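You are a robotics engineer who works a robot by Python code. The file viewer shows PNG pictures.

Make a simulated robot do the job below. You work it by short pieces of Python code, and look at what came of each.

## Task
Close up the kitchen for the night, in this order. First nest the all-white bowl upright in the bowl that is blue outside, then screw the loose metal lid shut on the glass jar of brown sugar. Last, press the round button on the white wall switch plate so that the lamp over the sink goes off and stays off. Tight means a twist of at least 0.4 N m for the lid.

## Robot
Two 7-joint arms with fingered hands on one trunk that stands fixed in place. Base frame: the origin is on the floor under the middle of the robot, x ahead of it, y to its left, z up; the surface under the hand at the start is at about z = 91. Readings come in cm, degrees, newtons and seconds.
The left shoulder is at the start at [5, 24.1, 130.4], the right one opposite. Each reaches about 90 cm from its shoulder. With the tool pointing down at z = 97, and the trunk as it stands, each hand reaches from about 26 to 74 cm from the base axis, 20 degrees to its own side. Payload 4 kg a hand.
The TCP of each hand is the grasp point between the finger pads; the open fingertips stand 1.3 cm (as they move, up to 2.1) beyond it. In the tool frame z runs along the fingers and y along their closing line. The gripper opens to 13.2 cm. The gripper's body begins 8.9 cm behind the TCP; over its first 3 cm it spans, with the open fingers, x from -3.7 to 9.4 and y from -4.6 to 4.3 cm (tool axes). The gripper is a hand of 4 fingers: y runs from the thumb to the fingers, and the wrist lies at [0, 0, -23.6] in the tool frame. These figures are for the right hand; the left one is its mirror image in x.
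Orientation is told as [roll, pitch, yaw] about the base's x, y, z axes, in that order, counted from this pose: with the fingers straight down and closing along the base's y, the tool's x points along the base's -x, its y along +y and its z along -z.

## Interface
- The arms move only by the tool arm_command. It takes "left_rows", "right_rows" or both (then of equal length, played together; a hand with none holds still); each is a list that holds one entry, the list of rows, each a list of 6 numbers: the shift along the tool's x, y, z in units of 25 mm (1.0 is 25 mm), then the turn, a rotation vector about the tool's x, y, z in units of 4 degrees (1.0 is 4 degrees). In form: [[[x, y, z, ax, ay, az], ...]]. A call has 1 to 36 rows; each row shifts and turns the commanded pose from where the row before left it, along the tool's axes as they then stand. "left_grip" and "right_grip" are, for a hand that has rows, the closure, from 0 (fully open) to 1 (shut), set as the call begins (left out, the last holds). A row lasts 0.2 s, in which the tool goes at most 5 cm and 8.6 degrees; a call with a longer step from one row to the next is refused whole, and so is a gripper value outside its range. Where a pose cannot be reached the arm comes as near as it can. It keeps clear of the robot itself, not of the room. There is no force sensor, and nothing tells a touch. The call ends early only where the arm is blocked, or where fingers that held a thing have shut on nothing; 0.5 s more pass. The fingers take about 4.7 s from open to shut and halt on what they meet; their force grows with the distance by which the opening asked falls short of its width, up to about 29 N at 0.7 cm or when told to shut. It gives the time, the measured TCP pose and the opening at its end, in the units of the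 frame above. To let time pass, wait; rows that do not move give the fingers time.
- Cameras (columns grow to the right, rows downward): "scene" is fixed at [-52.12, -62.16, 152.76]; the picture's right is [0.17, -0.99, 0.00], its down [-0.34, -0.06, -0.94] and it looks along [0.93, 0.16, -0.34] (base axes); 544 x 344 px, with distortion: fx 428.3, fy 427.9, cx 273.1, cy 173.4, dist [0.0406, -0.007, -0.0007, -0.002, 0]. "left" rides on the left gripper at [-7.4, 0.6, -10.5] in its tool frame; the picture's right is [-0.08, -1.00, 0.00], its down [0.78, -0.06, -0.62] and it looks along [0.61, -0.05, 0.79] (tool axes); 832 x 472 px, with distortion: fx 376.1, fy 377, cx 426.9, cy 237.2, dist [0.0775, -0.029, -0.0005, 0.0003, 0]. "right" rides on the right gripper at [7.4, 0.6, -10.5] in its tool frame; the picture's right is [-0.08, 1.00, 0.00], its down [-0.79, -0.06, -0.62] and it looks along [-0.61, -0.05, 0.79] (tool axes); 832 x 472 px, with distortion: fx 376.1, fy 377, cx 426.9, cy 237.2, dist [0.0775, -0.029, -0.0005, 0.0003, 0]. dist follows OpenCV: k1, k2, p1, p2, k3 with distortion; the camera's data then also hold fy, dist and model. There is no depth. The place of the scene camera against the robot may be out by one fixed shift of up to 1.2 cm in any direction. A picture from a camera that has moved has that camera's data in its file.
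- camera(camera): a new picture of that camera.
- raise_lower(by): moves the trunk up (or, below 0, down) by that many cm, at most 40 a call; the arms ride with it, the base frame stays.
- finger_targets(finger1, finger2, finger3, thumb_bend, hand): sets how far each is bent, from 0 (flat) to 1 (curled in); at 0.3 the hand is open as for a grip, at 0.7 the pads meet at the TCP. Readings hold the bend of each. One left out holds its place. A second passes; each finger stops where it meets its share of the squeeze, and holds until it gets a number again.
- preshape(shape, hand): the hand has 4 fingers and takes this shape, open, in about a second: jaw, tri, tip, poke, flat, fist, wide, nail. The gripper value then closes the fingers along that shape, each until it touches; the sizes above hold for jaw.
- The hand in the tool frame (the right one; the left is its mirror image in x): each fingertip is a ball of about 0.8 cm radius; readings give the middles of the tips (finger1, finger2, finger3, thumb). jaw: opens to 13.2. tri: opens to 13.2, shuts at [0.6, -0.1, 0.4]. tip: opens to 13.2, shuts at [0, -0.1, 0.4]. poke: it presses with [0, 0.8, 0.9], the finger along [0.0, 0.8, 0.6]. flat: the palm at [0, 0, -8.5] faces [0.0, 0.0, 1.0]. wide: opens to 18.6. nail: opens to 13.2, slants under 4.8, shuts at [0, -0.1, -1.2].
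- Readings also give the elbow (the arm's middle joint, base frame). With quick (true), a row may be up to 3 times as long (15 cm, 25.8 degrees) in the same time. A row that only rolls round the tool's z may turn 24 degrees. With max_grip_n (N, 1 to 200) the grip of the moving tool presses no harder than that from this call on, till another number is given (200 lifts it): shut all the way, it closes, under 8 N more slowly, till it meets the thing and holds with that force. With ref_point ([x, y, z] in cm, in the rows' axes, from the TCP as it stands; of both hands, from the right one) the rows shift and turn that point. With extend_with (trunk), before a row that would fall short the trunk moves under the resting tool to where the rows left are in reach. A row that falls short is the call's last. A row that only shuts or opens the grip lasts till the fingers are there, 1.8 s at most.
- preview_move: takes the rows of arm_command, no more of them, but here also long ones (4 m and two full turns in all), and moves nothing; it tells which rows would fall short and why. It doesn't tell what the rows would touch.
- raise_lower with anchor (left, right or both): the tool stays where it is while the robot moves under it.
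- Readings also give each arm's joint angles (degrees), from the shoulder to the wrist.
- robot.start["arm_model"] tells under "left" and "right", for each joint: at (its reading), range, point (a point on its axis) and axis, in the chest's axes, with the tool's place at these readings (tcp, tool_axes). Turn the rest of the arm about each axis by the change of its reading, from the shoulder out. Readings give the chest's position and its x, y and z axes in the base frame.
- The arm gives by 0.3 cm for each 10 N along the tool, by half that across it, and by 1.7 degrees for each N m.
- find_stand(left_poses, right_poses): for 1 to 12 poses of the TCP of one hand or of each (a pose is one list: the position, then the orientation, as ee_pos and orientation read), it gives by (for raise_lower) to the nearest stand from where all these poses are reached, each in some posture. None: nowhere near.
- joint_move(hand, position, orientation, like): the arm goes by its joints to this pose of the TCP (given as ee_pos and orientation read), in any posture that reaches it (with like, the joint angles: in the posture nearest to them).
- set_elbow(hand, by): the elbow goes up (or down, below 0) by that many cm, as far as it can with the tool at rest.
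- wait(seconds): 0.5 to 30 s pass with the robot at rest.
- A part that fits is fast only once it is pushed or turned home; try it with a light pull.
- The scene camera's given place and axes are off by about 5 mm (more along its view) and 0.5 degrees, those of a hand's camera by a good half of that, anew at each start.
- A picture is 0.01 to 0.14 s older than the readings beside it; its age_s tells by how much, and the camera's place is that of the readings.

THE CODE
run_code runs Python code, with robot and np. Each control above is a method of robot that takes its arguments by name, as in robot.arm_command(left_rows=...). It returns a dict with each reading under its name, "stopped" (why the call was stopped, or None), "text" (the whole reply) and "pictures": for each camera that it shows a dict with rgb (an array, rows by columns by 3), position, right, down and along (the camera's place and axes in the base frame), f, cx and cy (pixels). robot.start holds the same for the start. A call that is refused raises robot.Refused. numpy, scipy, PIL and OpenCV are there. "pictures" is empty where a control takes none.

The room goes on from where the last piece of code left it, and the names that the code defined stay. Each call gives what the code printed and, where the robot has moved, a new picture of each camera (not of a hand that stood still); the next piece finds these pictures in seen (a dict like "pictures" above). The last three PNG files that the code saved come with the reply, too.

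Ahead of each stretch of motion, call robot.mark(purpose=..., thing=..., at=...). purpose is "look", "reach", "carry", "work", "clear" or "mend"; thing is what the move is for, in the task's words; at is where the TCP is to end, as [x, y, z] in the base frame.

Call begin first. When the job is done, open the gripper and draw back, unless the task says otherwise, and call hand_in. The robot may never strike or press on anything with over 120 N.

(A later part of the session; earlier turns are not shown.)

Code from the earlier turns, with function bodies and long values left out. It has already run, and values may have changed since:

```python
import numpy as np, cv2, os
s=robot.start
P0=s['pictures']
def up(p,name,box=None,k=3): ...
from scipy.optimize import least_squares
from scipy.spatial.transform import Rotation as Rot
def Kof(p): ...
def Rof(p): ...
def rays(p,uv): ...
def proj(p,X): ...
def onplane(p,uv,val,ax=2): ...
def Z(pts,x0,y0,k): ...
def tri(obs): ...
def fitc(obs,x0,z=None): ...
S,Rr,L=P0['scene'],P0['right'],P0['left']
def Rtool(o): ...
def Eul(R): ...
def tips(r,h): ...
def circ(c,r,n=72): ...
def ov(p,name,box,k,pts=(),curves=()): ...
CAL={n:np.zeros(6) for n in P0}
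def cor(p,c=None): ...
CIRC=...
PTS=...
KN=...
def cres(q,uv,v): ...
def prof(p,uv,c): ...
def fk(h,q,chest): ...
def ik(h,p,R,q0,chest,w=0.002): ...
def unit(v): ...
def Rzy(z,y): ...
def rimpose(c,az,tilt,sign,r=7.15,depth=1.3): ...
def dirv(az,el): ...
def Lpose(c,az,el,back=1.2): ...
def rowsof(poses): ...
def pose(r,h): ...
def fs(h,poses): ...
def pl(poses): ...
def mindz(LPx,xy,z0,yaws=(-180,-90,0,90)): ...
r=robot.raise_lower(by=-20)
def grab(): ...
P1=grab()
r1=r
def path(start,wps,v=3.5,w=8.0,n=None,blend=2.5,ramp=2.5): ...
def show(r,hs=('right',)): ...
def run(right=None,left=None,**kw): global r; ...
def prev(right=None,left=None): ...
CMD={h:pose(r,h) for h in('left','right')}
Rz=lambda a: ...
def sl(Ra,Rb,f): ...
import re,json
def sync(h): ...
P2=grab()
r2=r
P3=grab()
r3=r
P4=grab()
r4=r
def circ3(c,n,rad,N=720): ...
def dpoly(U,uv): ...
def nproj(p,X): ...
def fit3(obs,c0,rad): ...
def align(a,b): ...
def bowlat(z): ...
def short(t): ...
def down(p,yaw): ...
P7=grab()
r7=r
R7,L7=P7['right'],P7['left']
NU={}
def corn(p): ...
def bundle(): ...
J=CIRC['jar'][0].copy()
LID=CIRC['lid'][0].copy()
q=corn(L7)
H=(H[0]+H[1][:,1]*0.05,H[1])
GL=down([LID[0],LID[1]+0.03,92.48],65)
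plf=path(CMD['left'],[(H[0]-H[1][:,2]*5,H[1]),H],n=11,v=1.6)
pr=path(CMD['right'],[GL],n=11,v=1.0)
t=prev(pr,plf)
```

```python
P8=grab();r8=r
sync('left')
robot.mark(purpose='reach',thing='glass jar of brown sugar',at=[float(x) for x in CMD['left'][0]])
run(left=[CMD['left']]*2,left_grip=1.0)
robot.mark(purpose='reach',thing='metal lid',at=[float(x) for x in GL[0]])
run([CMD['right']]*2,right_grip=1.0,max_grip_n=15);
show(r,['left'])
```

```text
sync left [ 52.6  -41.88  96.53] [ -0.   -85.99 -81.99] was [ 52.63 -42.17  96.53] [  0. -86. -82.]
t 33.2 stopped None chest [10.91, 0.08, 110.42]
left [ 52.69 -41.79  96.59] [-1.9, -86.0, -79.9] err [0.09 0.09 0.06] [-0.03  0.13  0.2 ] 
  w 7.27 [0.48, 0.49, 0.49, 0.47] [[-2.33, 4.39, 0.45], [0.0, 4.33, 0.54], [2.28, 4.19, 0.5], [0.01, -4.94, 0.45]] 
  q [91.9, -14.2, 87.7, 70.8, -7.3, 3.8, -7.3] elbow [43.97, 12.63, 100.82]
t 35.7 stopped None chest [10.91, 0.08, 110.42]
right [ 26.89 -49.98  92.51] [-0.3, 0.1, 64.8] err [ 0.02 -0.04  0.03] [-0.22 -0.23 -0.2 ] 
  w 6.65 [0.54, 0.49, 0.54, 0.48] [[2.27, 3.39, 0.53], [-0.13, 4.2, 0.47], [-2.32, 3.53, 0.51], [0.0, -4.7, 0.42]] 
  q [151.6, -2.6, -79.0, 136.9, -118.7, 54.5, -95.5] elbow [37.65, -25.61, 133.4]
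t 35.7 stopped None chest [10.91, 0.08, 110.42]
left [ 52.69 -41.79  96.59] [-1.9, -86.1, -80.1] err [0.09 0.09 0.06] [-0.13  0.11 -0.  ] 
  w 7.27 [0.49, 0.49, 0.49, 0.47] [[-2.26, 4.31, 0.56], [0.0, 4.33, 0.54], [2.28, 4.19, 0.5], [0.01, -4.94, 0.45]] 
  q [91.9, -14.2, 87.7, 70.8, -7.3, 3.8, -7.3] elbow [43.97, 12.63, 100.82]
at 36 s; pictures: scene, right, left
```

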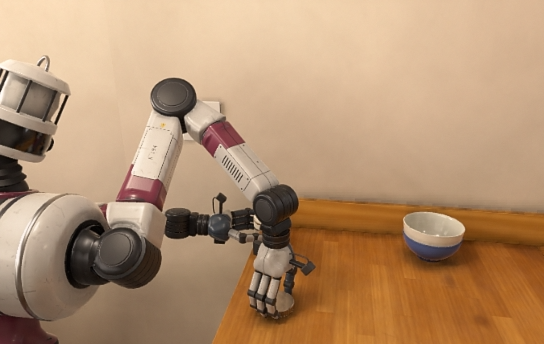

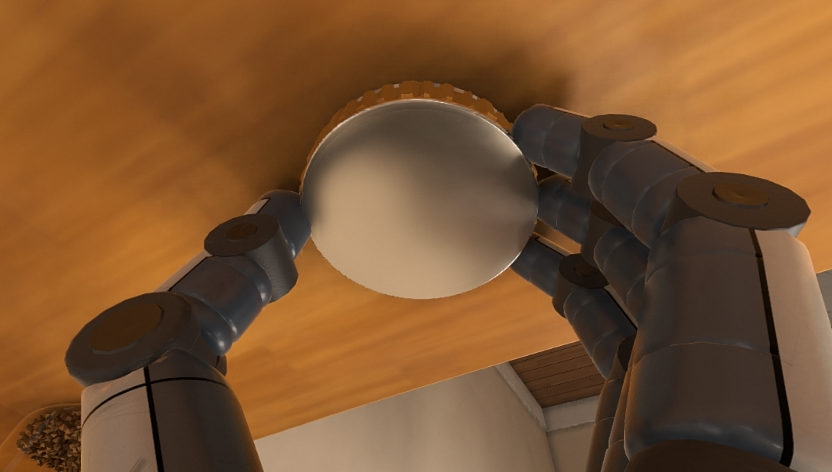

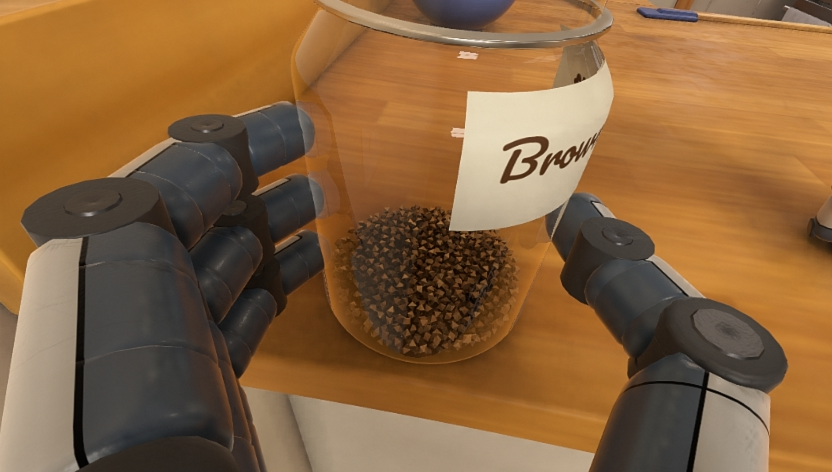

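```python
P9=grab();r9=r
cv=[circ(J,J[3],144)]+[circ([J[0],J[1],z],4.53) for z in(91.8,100.7)]
ov(cor(P8['left']),'a.png',(270,0,630,380),3.5,curves=cv)
ov(cor(P9['left']),'b.png',(270,0,630,380),3.5,tips(r,'left'),curves=cv)
ov(cor(P9['right']),'c.png',(260,60,600,320),4,tips(r,'right'),curves=[circ(LID,LID[3])])
```

```text
at 36 s; pictures: a.png, b.png, c.png
```

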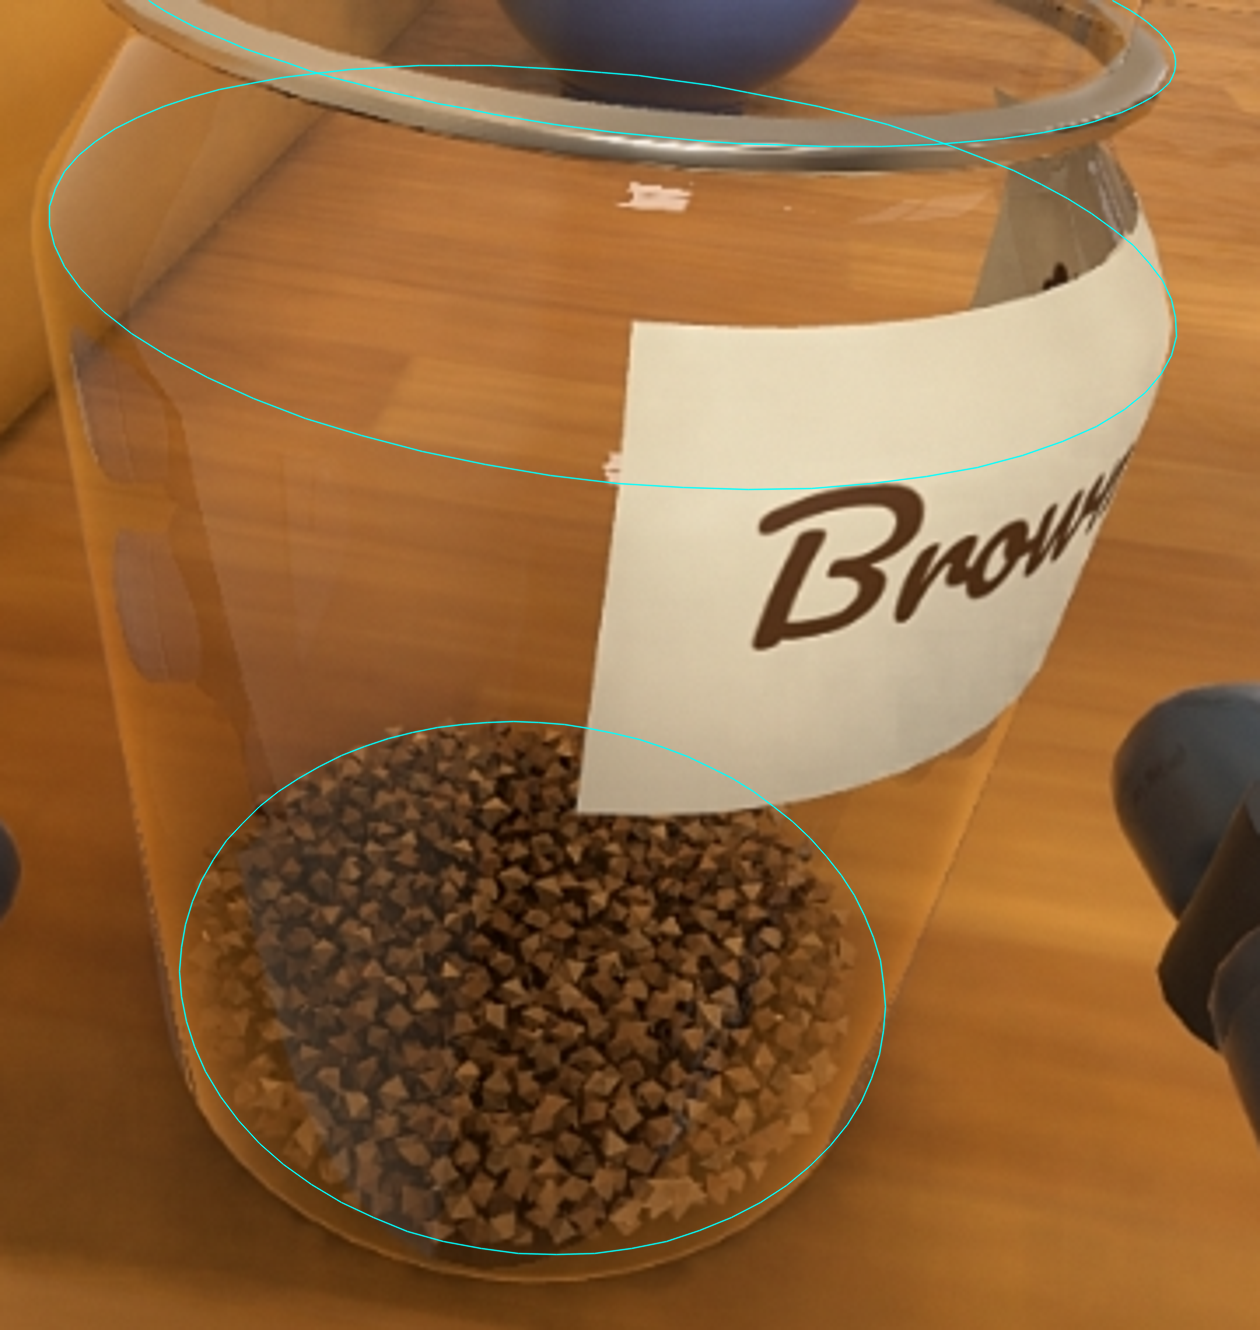

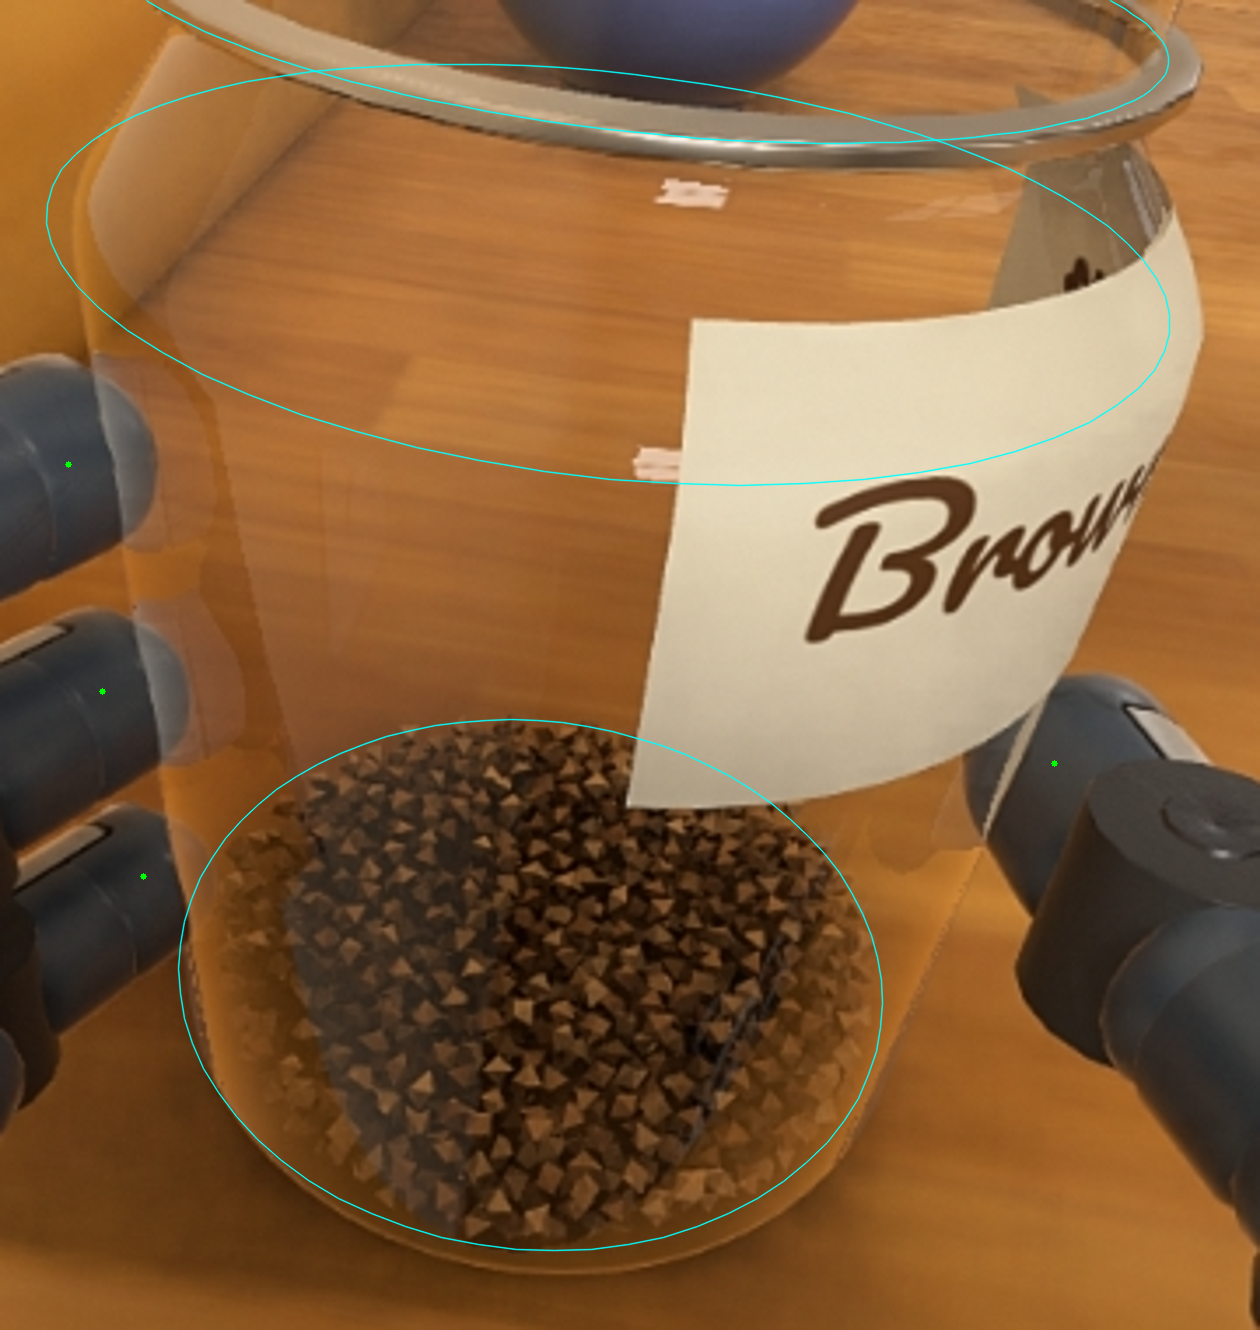

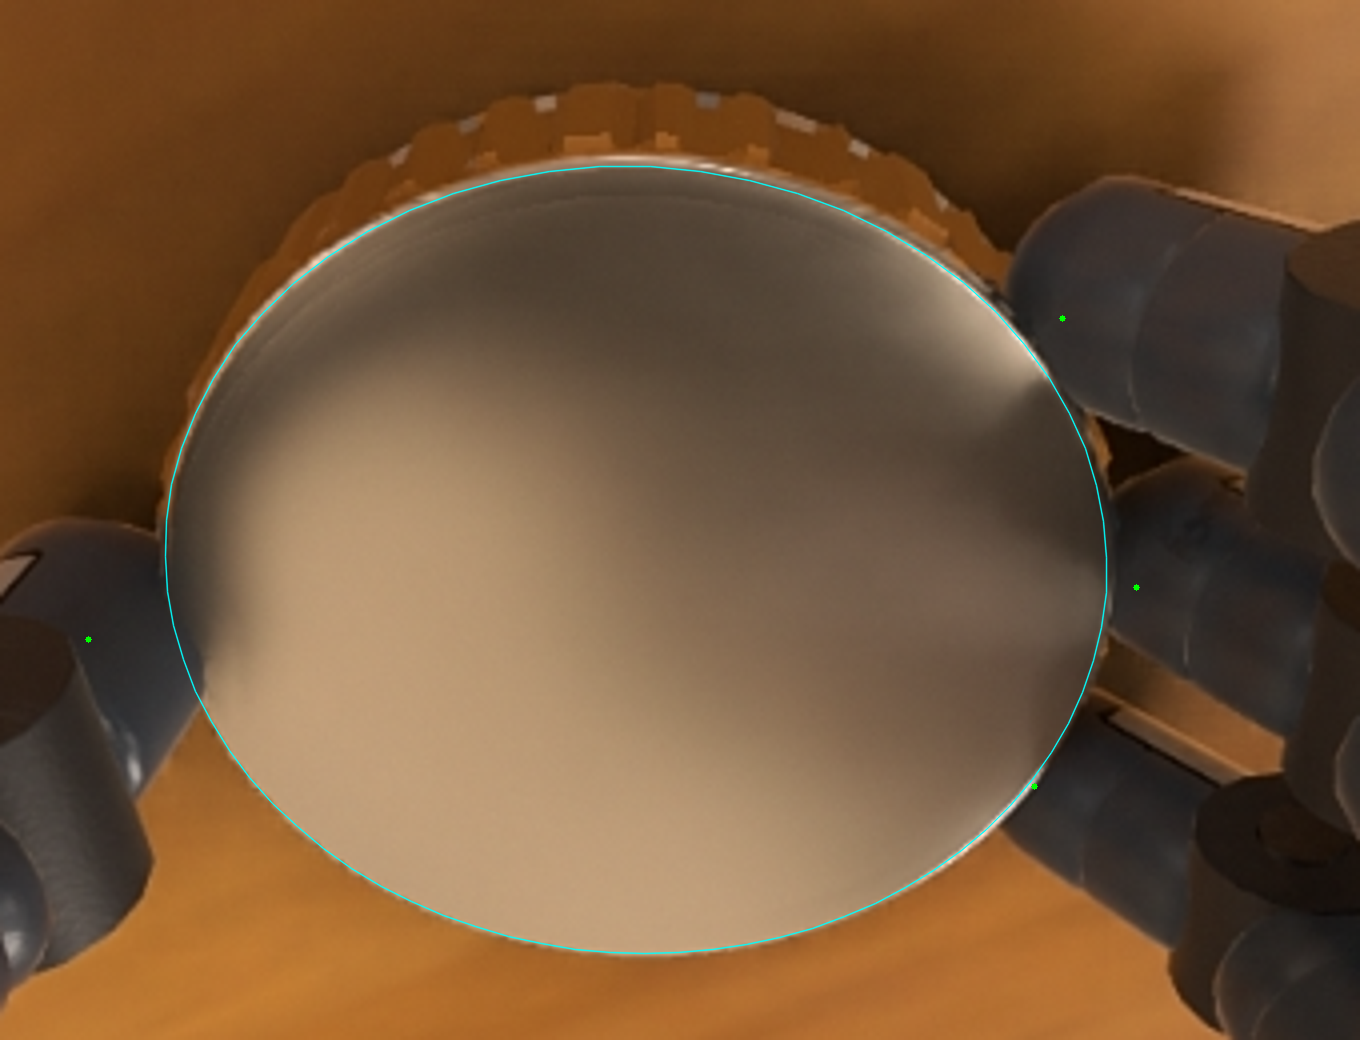

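```python
J2=np.array([52.55,-44.0,102.36,3.85])
lid_t=np.array([0,-0.06,0.0])
def lidat(z,yaw,xy=None):
    xy=J2[:2] if xy is None else xy
    R=Rtool([0,0,yaw]);return np.array([xy[0],xy[1],z])-R@lid_t,R
for Y0 in(215,210,205,200,195):
    pp=path(CMD['right'],[down([LID[0]+.3,LID[1],97],67),down([33,-49,106],105),down([47,-45.6,108],Y0-25),lidat(106.3,Y0)],v=2.4,w=7.5,ramp=3,blend=3)
    t=prev(pp);print(Y0,len(pp),t.split('\n')[0])
Y0=205
def fkc(h,q):
    Rc=np.array(r['chest axes']).T;p,R,pts=fk(h,q,np.zeros(3));return Rc@p+r['chest position'],Rc@R,pts@Rc.T+r['chest position']
def ikc(h,p,R,q0):
    Rc=np.array(r['chest axes']).T;return ik(h,Rc.T@(p-r['chest position']),Rc.T@R,q0,np.zeros(3))
pp=path(CMD['right'],[down([LID[0]+.3,LID[1],97],67),down([33,-49,106],105),down([47,-45.6,108],Y0-25),lidat(106.3,Y0)],v=2.4,w=7.5,ramp=3,blend=3)
q=np.array(r['right_joint angles'])
for p,R in pp[::3]+[pp[-1]]:
    q,e=ikc('right',p,R,q);print(p,q.round(0),round(e,2),fkc('right',q)[2][3])
```

```text
215 26 every row is in reach
210 25 every row is in reach
205 25 every row is in reach
200 24 every row is in reach
195 23 every row is in reach
[ 26.87 -49.94  92.48] [ 151.   -2.  -79.  137. -119.   55.  -95.] 0.0 [ 38.06 -25.52 133.22]
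[ 27.21 -49.93  95.29] [ 153.   -5.  -82.  135. -124.   59.  -94.] 0.0 [ 37.44 -23.76 133.92]
[ 29.77 -49.54 101.  ] [ 157.  -11.  -84.  129. -134.   66.  -99.] 0.0 [ 35.32 -20.17 135.62]
[ 33.34 -48.89 105.55] [ 162.  -15.  -80.  122. -140.   71. -109.] 0.0 [ 32.98 -18.05 137.1 ]
[ 37.47 -47.92 106.64] [ 165.  -16.  -73.  117. -142.   72. -122.] 0.0 [ 31.84 -17.49 137.78]
[ 41.67 -46.9  107.24] [ 167.  -15.  -65.  111. -144.   72. -135.] 0.0 [ 31.15 -17.78 138.31]
[ 45.9  -45.86 107.75] [ 168.  -13.  -58.  105. -147.   72. -148.] 0.0 [ 30.88 -18.76 138.68]
[ 50.55 -44.62 106.91] [ 168.  -10.  -50.   99. -149.   71. -161.] 0.0 [ 31.65 -20.24 138.41]
[ 52.58 -44.05 106.3 ] [ 167.   -9.  -47.   96. -150.   70. -166.] 0.0 [ 32.24 -20.96 138.1 ]
[ 52.58 -44.05 106.3 ] [ 167.   -9.  -47.   96. -150.   70. -166.] 0.0 [ 32.24 -20.96 138.1 ]
at 36 s; pictures: scene
```

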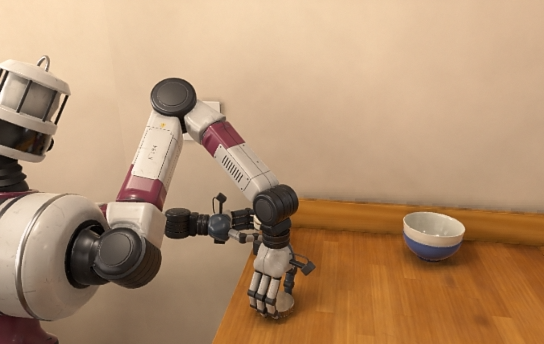

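```python
Y0=195
pp=path(CMD['right'],[down([LID[0]+.3,LID[1],97],67),down([33,-49,106],103),down([47,-45.6,107.5],Y0-25),lidat(106.0,Y0)],v=2.4,w=7.5,ramp=3,blend=3)
robot.mark(purpose='carry',thing='metal lid',at=[52.55,-44.0,103.7])
run(pp);show(r,['left']);print(re.findall('.*allow.*',r['text']))
```

```text
t 40.4 stopped None chest [10.92, 0.07, 110.4]
right [ 52.43 -44.05 105.96] [0.1, -0.1, -164.7] err [-0.14  0.01 -0.04] [-0.12  0.07  0.3 ] 
  w 6.64 [0.54, 0.49, 0.54, 0.48] [[2.27, 3.39, 0.53], [-0.13, 4.2, 0.47], [-2.32, 3.53, 0.51], [0.0, -4.7, 0.42]] 
  q [160.1, -14.1, -56.3, 96.4, -140.5, 74.8, -164.4] elbow [35.12, -18.15, 135.87]
t 40.4 stopped None chest [10.92, 0.07, 110.4]
left [ 52.69 -41.81  96.6 ] [-1.7, -86.0, -80.2] err [0.09 0.07 0.07] [-0.03  0.12  0.1 ] 
  w 7.27 [0.49, 0.49, 0.49, 0.47] [[-2.26, 4.31, 0.56], [0.0, 4.33, 0.54], [2.28, 4.19, 0.5], [0.01, -4.94, 0.45]] 
  q [92.0, -14.2, 87.7, 70.8, -7.3, 3.8, -7.3] elbow [44.13, 12.74, 100.73]
["right joints allow a turn about the tool's z of: [30.0, -20.0]"]
at 40 s; pictures: scene, right
```

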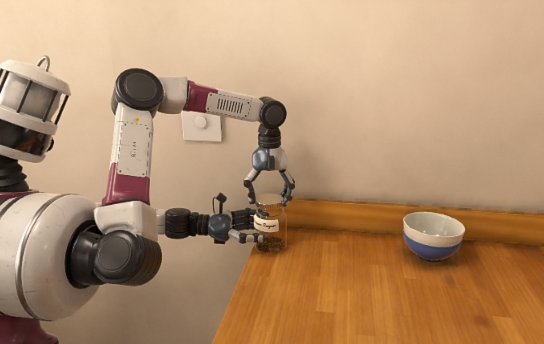

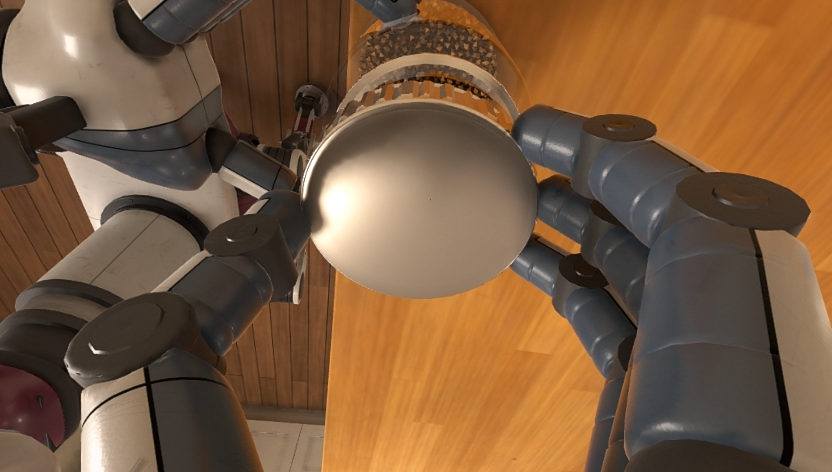

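```python
P10=grab();r10=r
pm,Rm=pose(r,'right')
cv=[circ(J2,J2[3],144),circ(pm+Rm@lid_t,3.8,144)]
ov(cor(P10['right']),'a.png',(290,0,560,170),5,curves=cv)
ov(cor(P10['scene']),'b.png',(225,175,305,265),12,curves=cv)
pp=[CMD['right'],lidat(103.8,Y0)]+[lidat(103.6,Y0-10*i) for i in range(1,34)]
print(prev(pp))
pp=[CMD['right']]+[lidat(106,Y0-10*i) for i in range(1,34)]
print(prev(pp))
print(r['text'])
Lc=dict(robot.camera(camera='left')['pictures']['left'],name='left');up(Lc,'c.png',k=1.5)
```

```text
every row is in reach
right fingertips at the last pose, as now bent (base frame): [[56.6, -44.8, 103.1], [55.5, -47.0, 103.1], [53.4, -48.1, 103.1], [49.2, -40.7, 103.2]]
every row is in reach
right fingertips at the last pose, as now bent (base frame): [[56.6, -44.8, 105.5], [55.5, -47.0, 105.5], [53.4, -48.2, 105.5], [49.2, -40.7, 105.6]]
t: 40.4
left_ee_pos: [52.69, -41.81, 96.6]
left_orientation: [-1.7, -86.0, -80.2]
left_grip_width: 7.27
left_shape: jaw
left_bend: [0.49, 0.49, 0.49, 0.47]
left_fingertips: [[-2.26, 4.31, 0.56], [0.0, 4.33, 0.54], [2.28, 4.19, 0.5], [0.01, -4.94, 0.45]]
left_joint angles: [92.0, -14.2, 87.7, 70.8, -7.3, 3.8, -7.3]
left_elbow: [44.13, 12.74, 100.73]
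right_ee_pos: [52.43, -44.05, 105.96]
right_orientation: [0.1, -0.1, -164.7]
right_grip_width: 6.64
right_shape: jaw
right_bend: [0.54, 0.49, 0.54, 0.48]
right_fingertips: [[2.27, 3.39, 0.53], [-0.13, 4.2, 0.47], [-2.32, 3.53, 0.51], [0.0, -4.7, 0.42]]
right_joint angles: [160.1, -14.1, -56.3, 96.4, -140.5, 74.8, -164.4]
right_elbow: [35.12, -18.15, 135.87]
right joints allow a turn about the tool's z of: [30.0, -20.0]
trunk travel left (down, up): [-11.5, 23.6]
chest position: [10.92, 0.07, 110.4]
chest axes: [[0.9528, 0.0, -0.3037], [0.0, 1.0, 0.0], [0.3037, 0.0, 0.9528]]
at 40 s; pictures: scene, a.png, b.png, c.png
```

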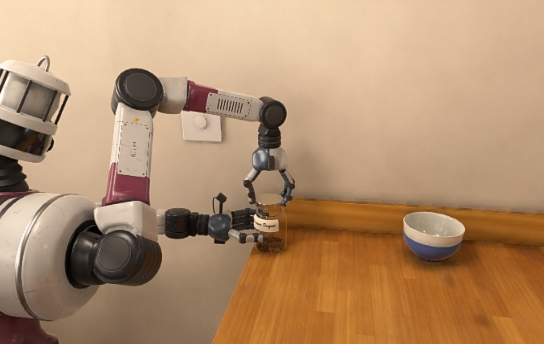

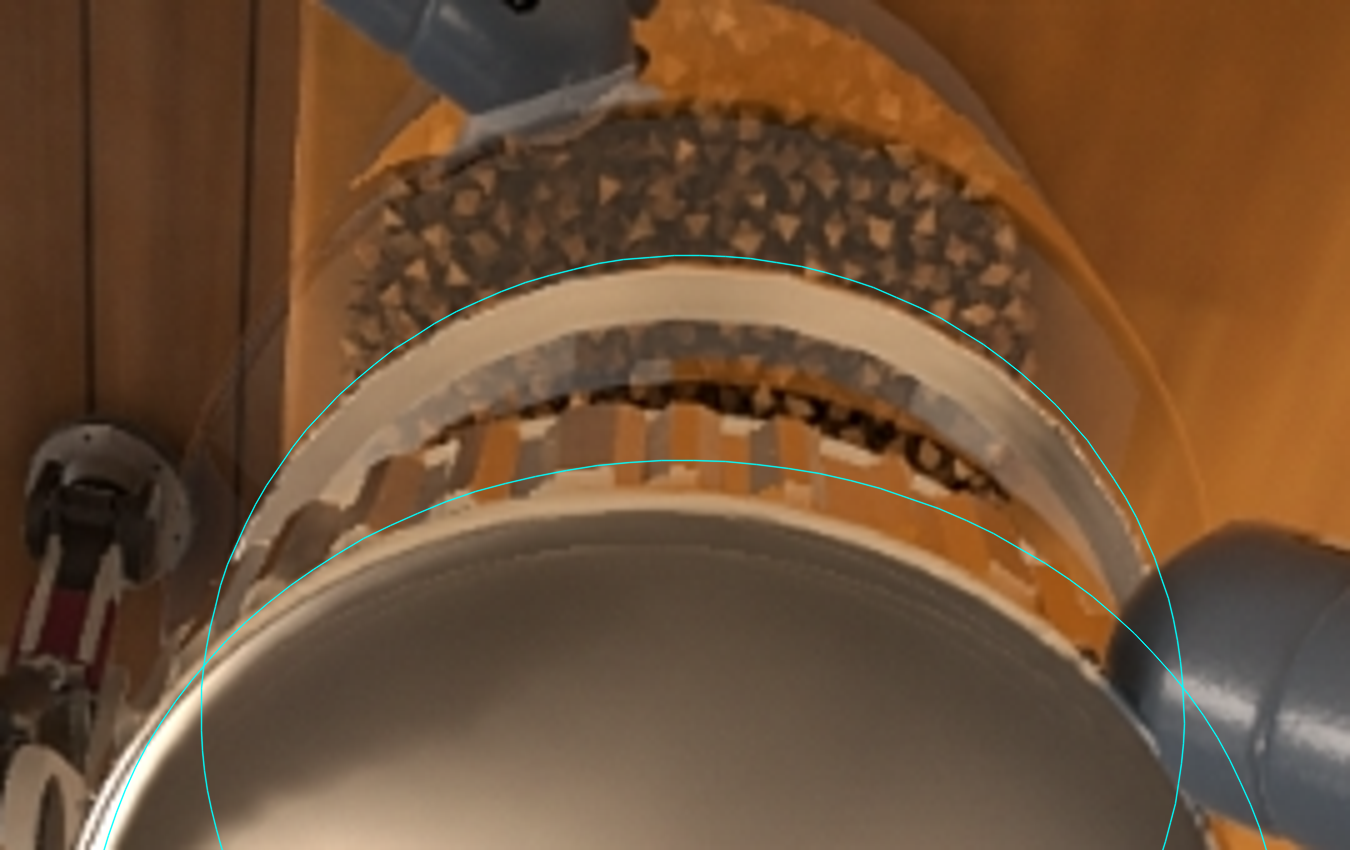

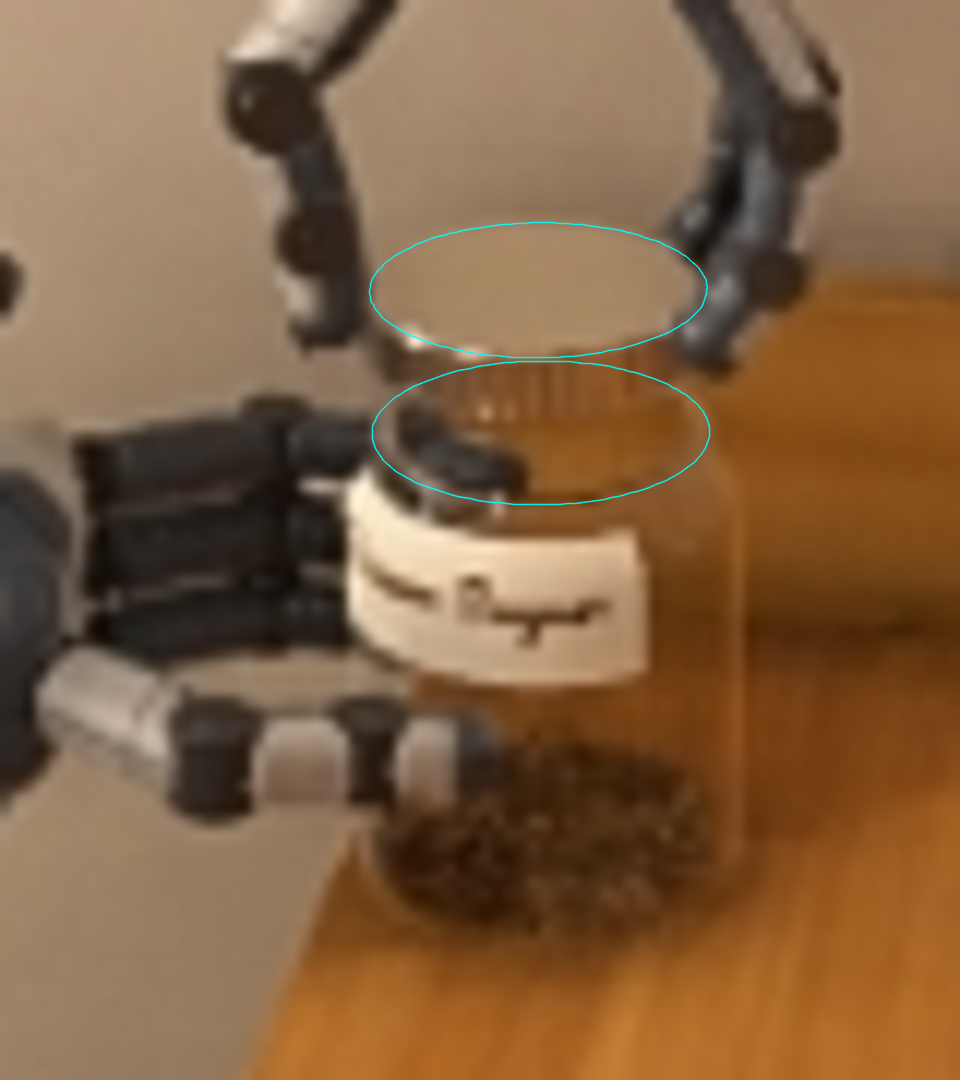

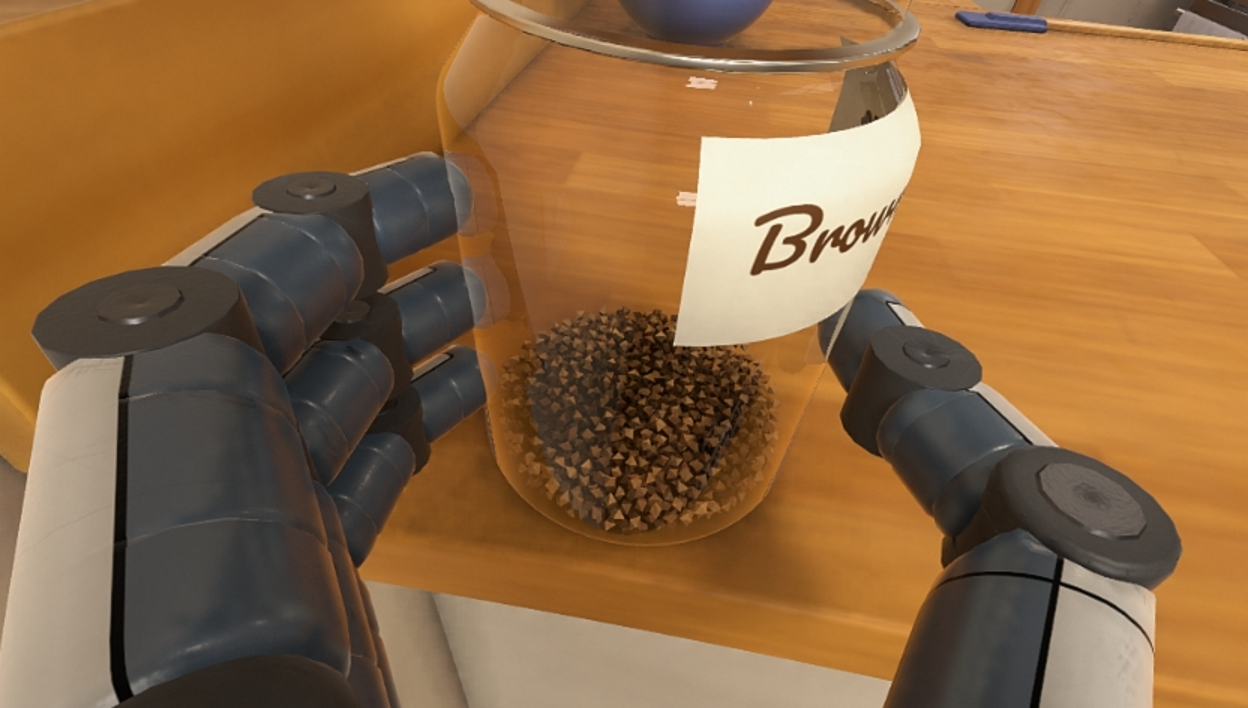

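```python
prs=[(P0,s),(P1,r1),(P2,r2),(P3,r3),(P4,r4),(P7,r7),(P8,r8),(P9,r9),(P10,r10)]
ms=[];Rs=[]
for P,rr in prs:
    p,R=pose(rr,'right');ms.append(R.T@(P['right']['position']-p));Rs.append(R.T@Rof(P['right']))
print(np.array(ms));Rmean=Rot.from_matrix(Rs).mean()
print(np.degrees((Rot.from_matrix(Rs)*Rmean.inv()).as_rotvec()))
mt=np.mean(ms,0);Rmt=Rmean.as_matrix()
def camat(pic,p,R):
    q=dict(pic);q['position']=p+R@mt;q['right'],q['down'],q['along']=(R@Rmt).T;return cor(q)
lidpx=Z([(162,560),(185,440),(260,310),(400,208),(520,170),(630,159),(760,176),(900,233),(1030,345),(1098,470),(1111,590),(1075,720),(985,835),(850,917),(650,957),(480,930),(330,857),(220,738)],260,60,4)
q=camat(P10['right'],pm,Rm)
for dz in(-.1,0,.1):
    v,e=fitc([(q,lidpx)],[52.5,-44,106,3.8],pm[2]+dz);print('lid',v,e,Rm.T@(v[:3]-pm))
rimpx=Z([(232,565),(300,445),(380,372),(480,313),(590,275),(700,264),(800,275),(900,307),(1000,372),(1080,452),(1145,565)],290,0,5)
for z in(102.25,102.36,102.5):
    v,e=fitc([(q,rimpx)],[52.5,-44,102,3.8],z);print('rim',v,e)
    X=onplane(q,rimpx,z);o=least_squares(lambda c:np.hypot(*(X[:,:2]-c).T)-3.85,[52.5,-44]);print('   r fixed',o.x)
```

```text
[[  7.51   0.64 -10.65]
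 [  7.4    0.58 -10.52]
 [  7.39   0.6  -10.6 ]
 [  7.48   0.38 -10.55]
 [  7.37   0.46 -10.66]
 [  7.33   0.81 -10.37]
 [  7.48   0.91 -10.48]
 [  7.48   0.87 -10.48]
 [  7.26   0.55 -10.5 ]]
[[-0.03 -0.   -0.03]
 [ 0.    0.06 -0.03]
 [-0.04 -0.11 -0.02]
 [-0.05  0.04 -0.  ]
 [-0.01 -0.08 -0.07]
 [-0.01 -0.02 -0.01]
 [ 0.09  0.03  0.12]
 [ 0.    0.05 -0.07]
 [ 0.05  0.04  0.12]]
lid [ 52.19 -43.9  105.86   3.89] 0.015679458375311296 [-0.19 -0.21  0.1 ]
lid [ 52.26 -43.89 105.96   3.85] 0.015527547274672537 [-0.12 -0.2  -0.  ]
lid [ 52.33 -43.88 106.06   3.82] 0.015375636171080287 [-0.05 -0.19 -0.1 ]
rim [ 52.63 -44.08 102.25   3.84] 0.011570119645482794
   r fixed [ 52.62 -44.08]
rim [ 52.69 -44.07 102.36   3.81] 0.011478764384743968
   r fixed [ 52.64 -44.08]
rim [ 52.76 -44.05 102.5    3.77] 0.011362494034257984
   r fixed [ 52.66 -44.07]
at 40 s; pictures: none, as the robot has not moved
```

```python
lid_t=np.array([-.09,-.2,0])
AX=np.array([52.72,-44.07])
robot.mark(purpose='carry',thing='metal lid',at=[float(x) for x in lidat(103.8,Y0,AX)[0]])
run(path(CMD['right'],[lidat(104.7,Y0,AX),lidat(103.8,Y0,AX)],n=7,v=.5));show(r,['left']);print(re.findall('.*allow.*',r['text']))
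def cam(n): return dict(robot.camera(camera=n)['pictures'][n],name=n)
Lc=cam('left');up(Lc,'a.png',(250,0,680,240),3)
up(cam('scene'),'b.png',(225,175,305,265),12)
```

```text
t 42.0 stopped None chest [10.83, 0.07, 110.45]
right [ 52.65 -44.22 104.28] [0.2, 0.2, -165.0] err [-0.21  0.02  0.48] [-0.14 -0.24 -0.  ] 
  w 6.59 [0.54, 0.5, 0.54, 0.48] [[2.27, 3.39, 0.53], [-0.13, 4.2, 0.47], [-2.32, 3.53, 0.51], [-0.02, -4.85, 0.29]] 
  q [158.8, -13.5, -55.4, 97.3, -139.4, 72.3, -164.8] elbow [35.24, -18.49, 135.34]
t 42.0 stopped None chest [10.83, 0.07, 110.45]
left [ 52.69 -41.8   96.59] [-2.0, -86.0, -80.1] err [0.09 0.08 0.06] [-0.03  0.14 -0.1 ] 
  w 7.27 [0.49, 0.49, 0.49, 0.47] [[-2.26, 4.31, 0.56], [0.0, 4.33, 0.54], [2.28, 4.19, 0.5], [0.01, -4.94, 0.45]] 
  q [91.8, -14.3, 87.7, 70.6, -7.4, 3.7, -7.3] elbow [44.23, 12.61, 100.93]
["right joints allow a turn about the tool's z of: [40.0, -20.0]"]
at 42 s; pictures: scene, right, a.png, b.png
```

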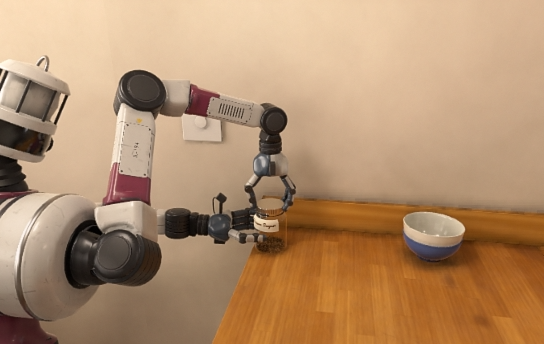

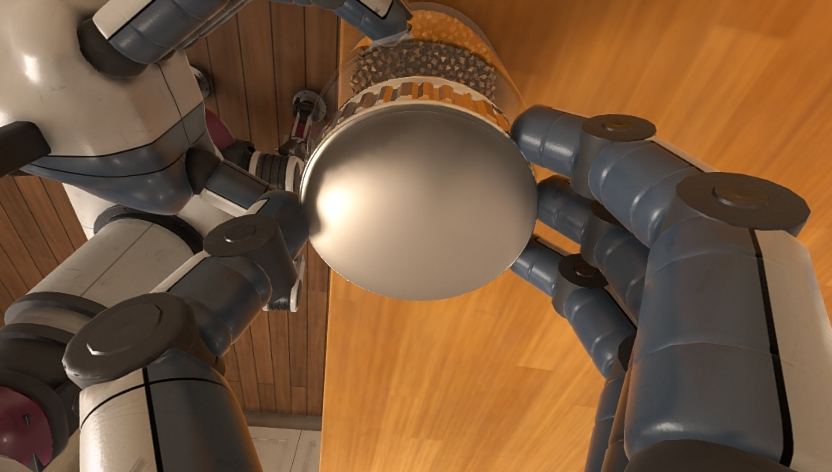

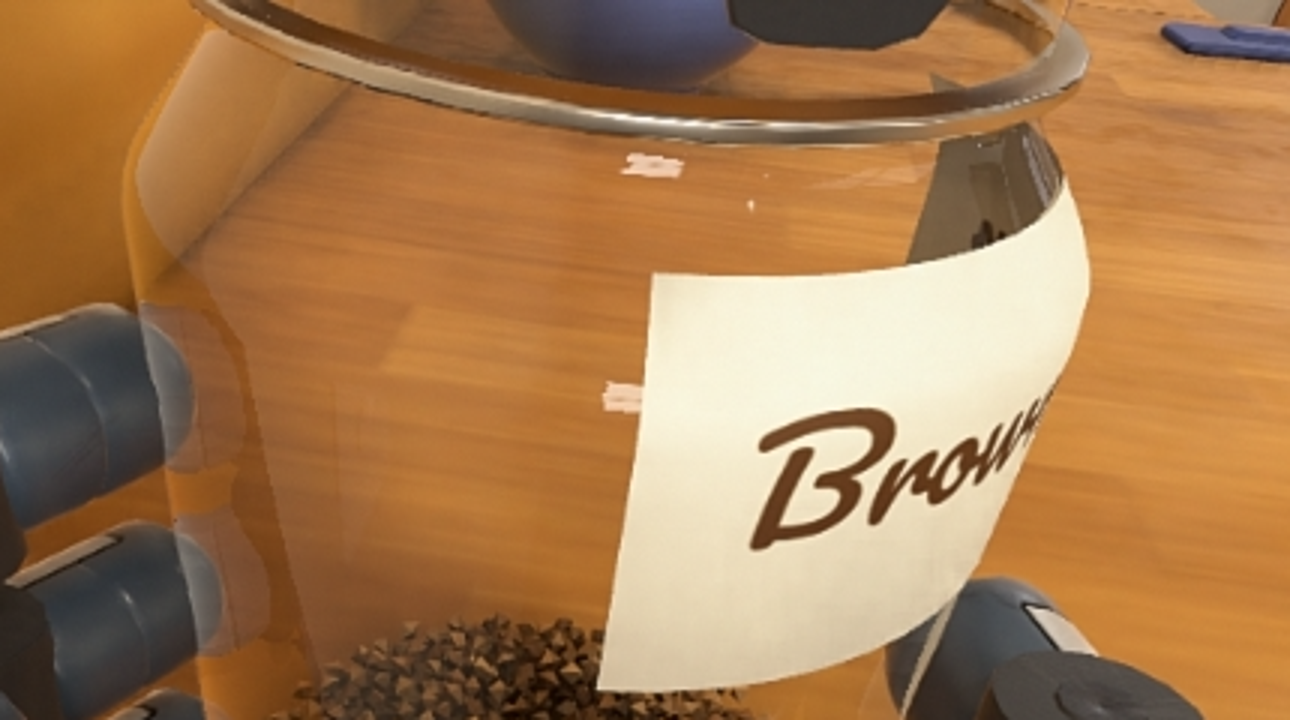

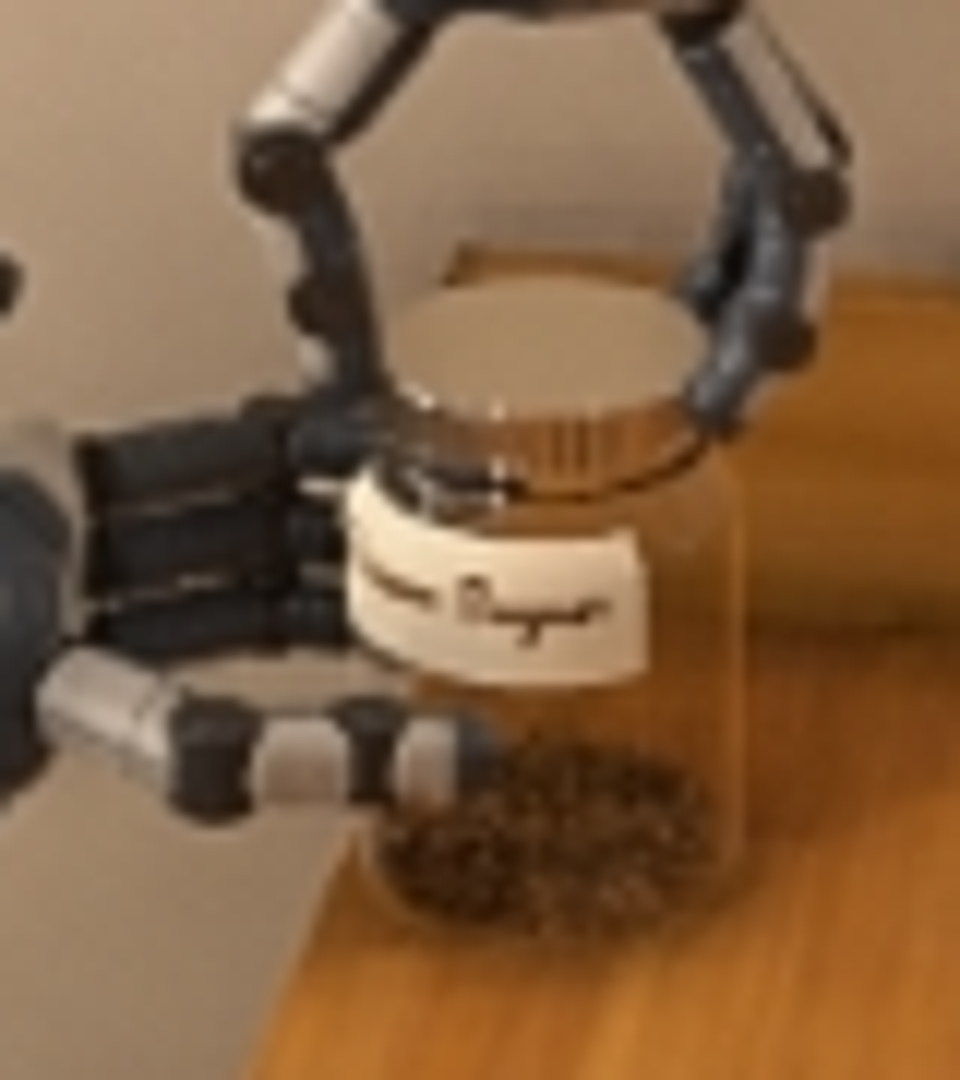

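```python
AX=np.array([52.65,-44.05]);yaw=Y0;zc=103.8
def turn(deg,z1,step=8.0,zfirst=None):
    global yaw,zc
    n=int(np.ceil(deg/step));z0=zc if zfirst is None else zfirst
    pp=[CMD['right']]+[lidat(z0+(z1-z0)*i/n,yaw-deg*i/n,AX) for i in range(1,n+1)]
    robot.mark(purpose='work',thing='metal lid',at=[float(x) for x in pp[-1][0]])
    run(pp);yaw-=deg;zc=z1;show(r,['left']);print('turned',Y0-yaw,re.findall('.*allow.*',r['text']))
turn(120,103.98,zfirst=104.08)
up(cam('left'),'a.png',(250,0,680,240),3)
up(cam('scene'),'b.png',(225,175,305,265),12)
```

```text
t 45.4 stopped None chest [10.86, 0.07, 110.41]
right [ 52.3  -44.06 104.12] [-0.2, 0.1, 75.4] err [-0.13  0.03  0.14] [-0.15 -0.17  0.4 ] 
  w 6.58 [0.54, 0.5, 0.54, 0.48] [[2.27, 3.39, 0.53], [-0.13, 4.2, 0.47], [-2.32, 3.53, 0.51], [-0.02, -4.85, 0.29]] 
  q [153.4, -17.5, -63.5, 98.5, -132.3, 77.2, -51.0] elbow [37.37, -16.27, 132.77]
t 45.4 stopped None chest [10.86, 0.07, 110.41]
left [ 52.73 -41.89  96.61] [-1.6, -86.0, -80.6] err [ 0.13 -0.01  0.08] [-0.03  0.11 -0.2 ] 
  w 7.26 [0.49, 0.49, 0.49, 0.47] [[-2.26, 4.31, 0.56], [0.0, 4.33, 0.54], [2.28, 4.19, 0.5], [0.01, -4.94, 0.45]] 
  q [92.2, -14.3, 87.6, 70.8, -7.2, 3.8, -7.2] elbow [43.68, 12.81, 101.08]
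turned 120 ["right joints allow a turn about the tool's z of: [0.0, -140.0]"]
at 45 s; pictures: scene, right, a.png, b.png
```

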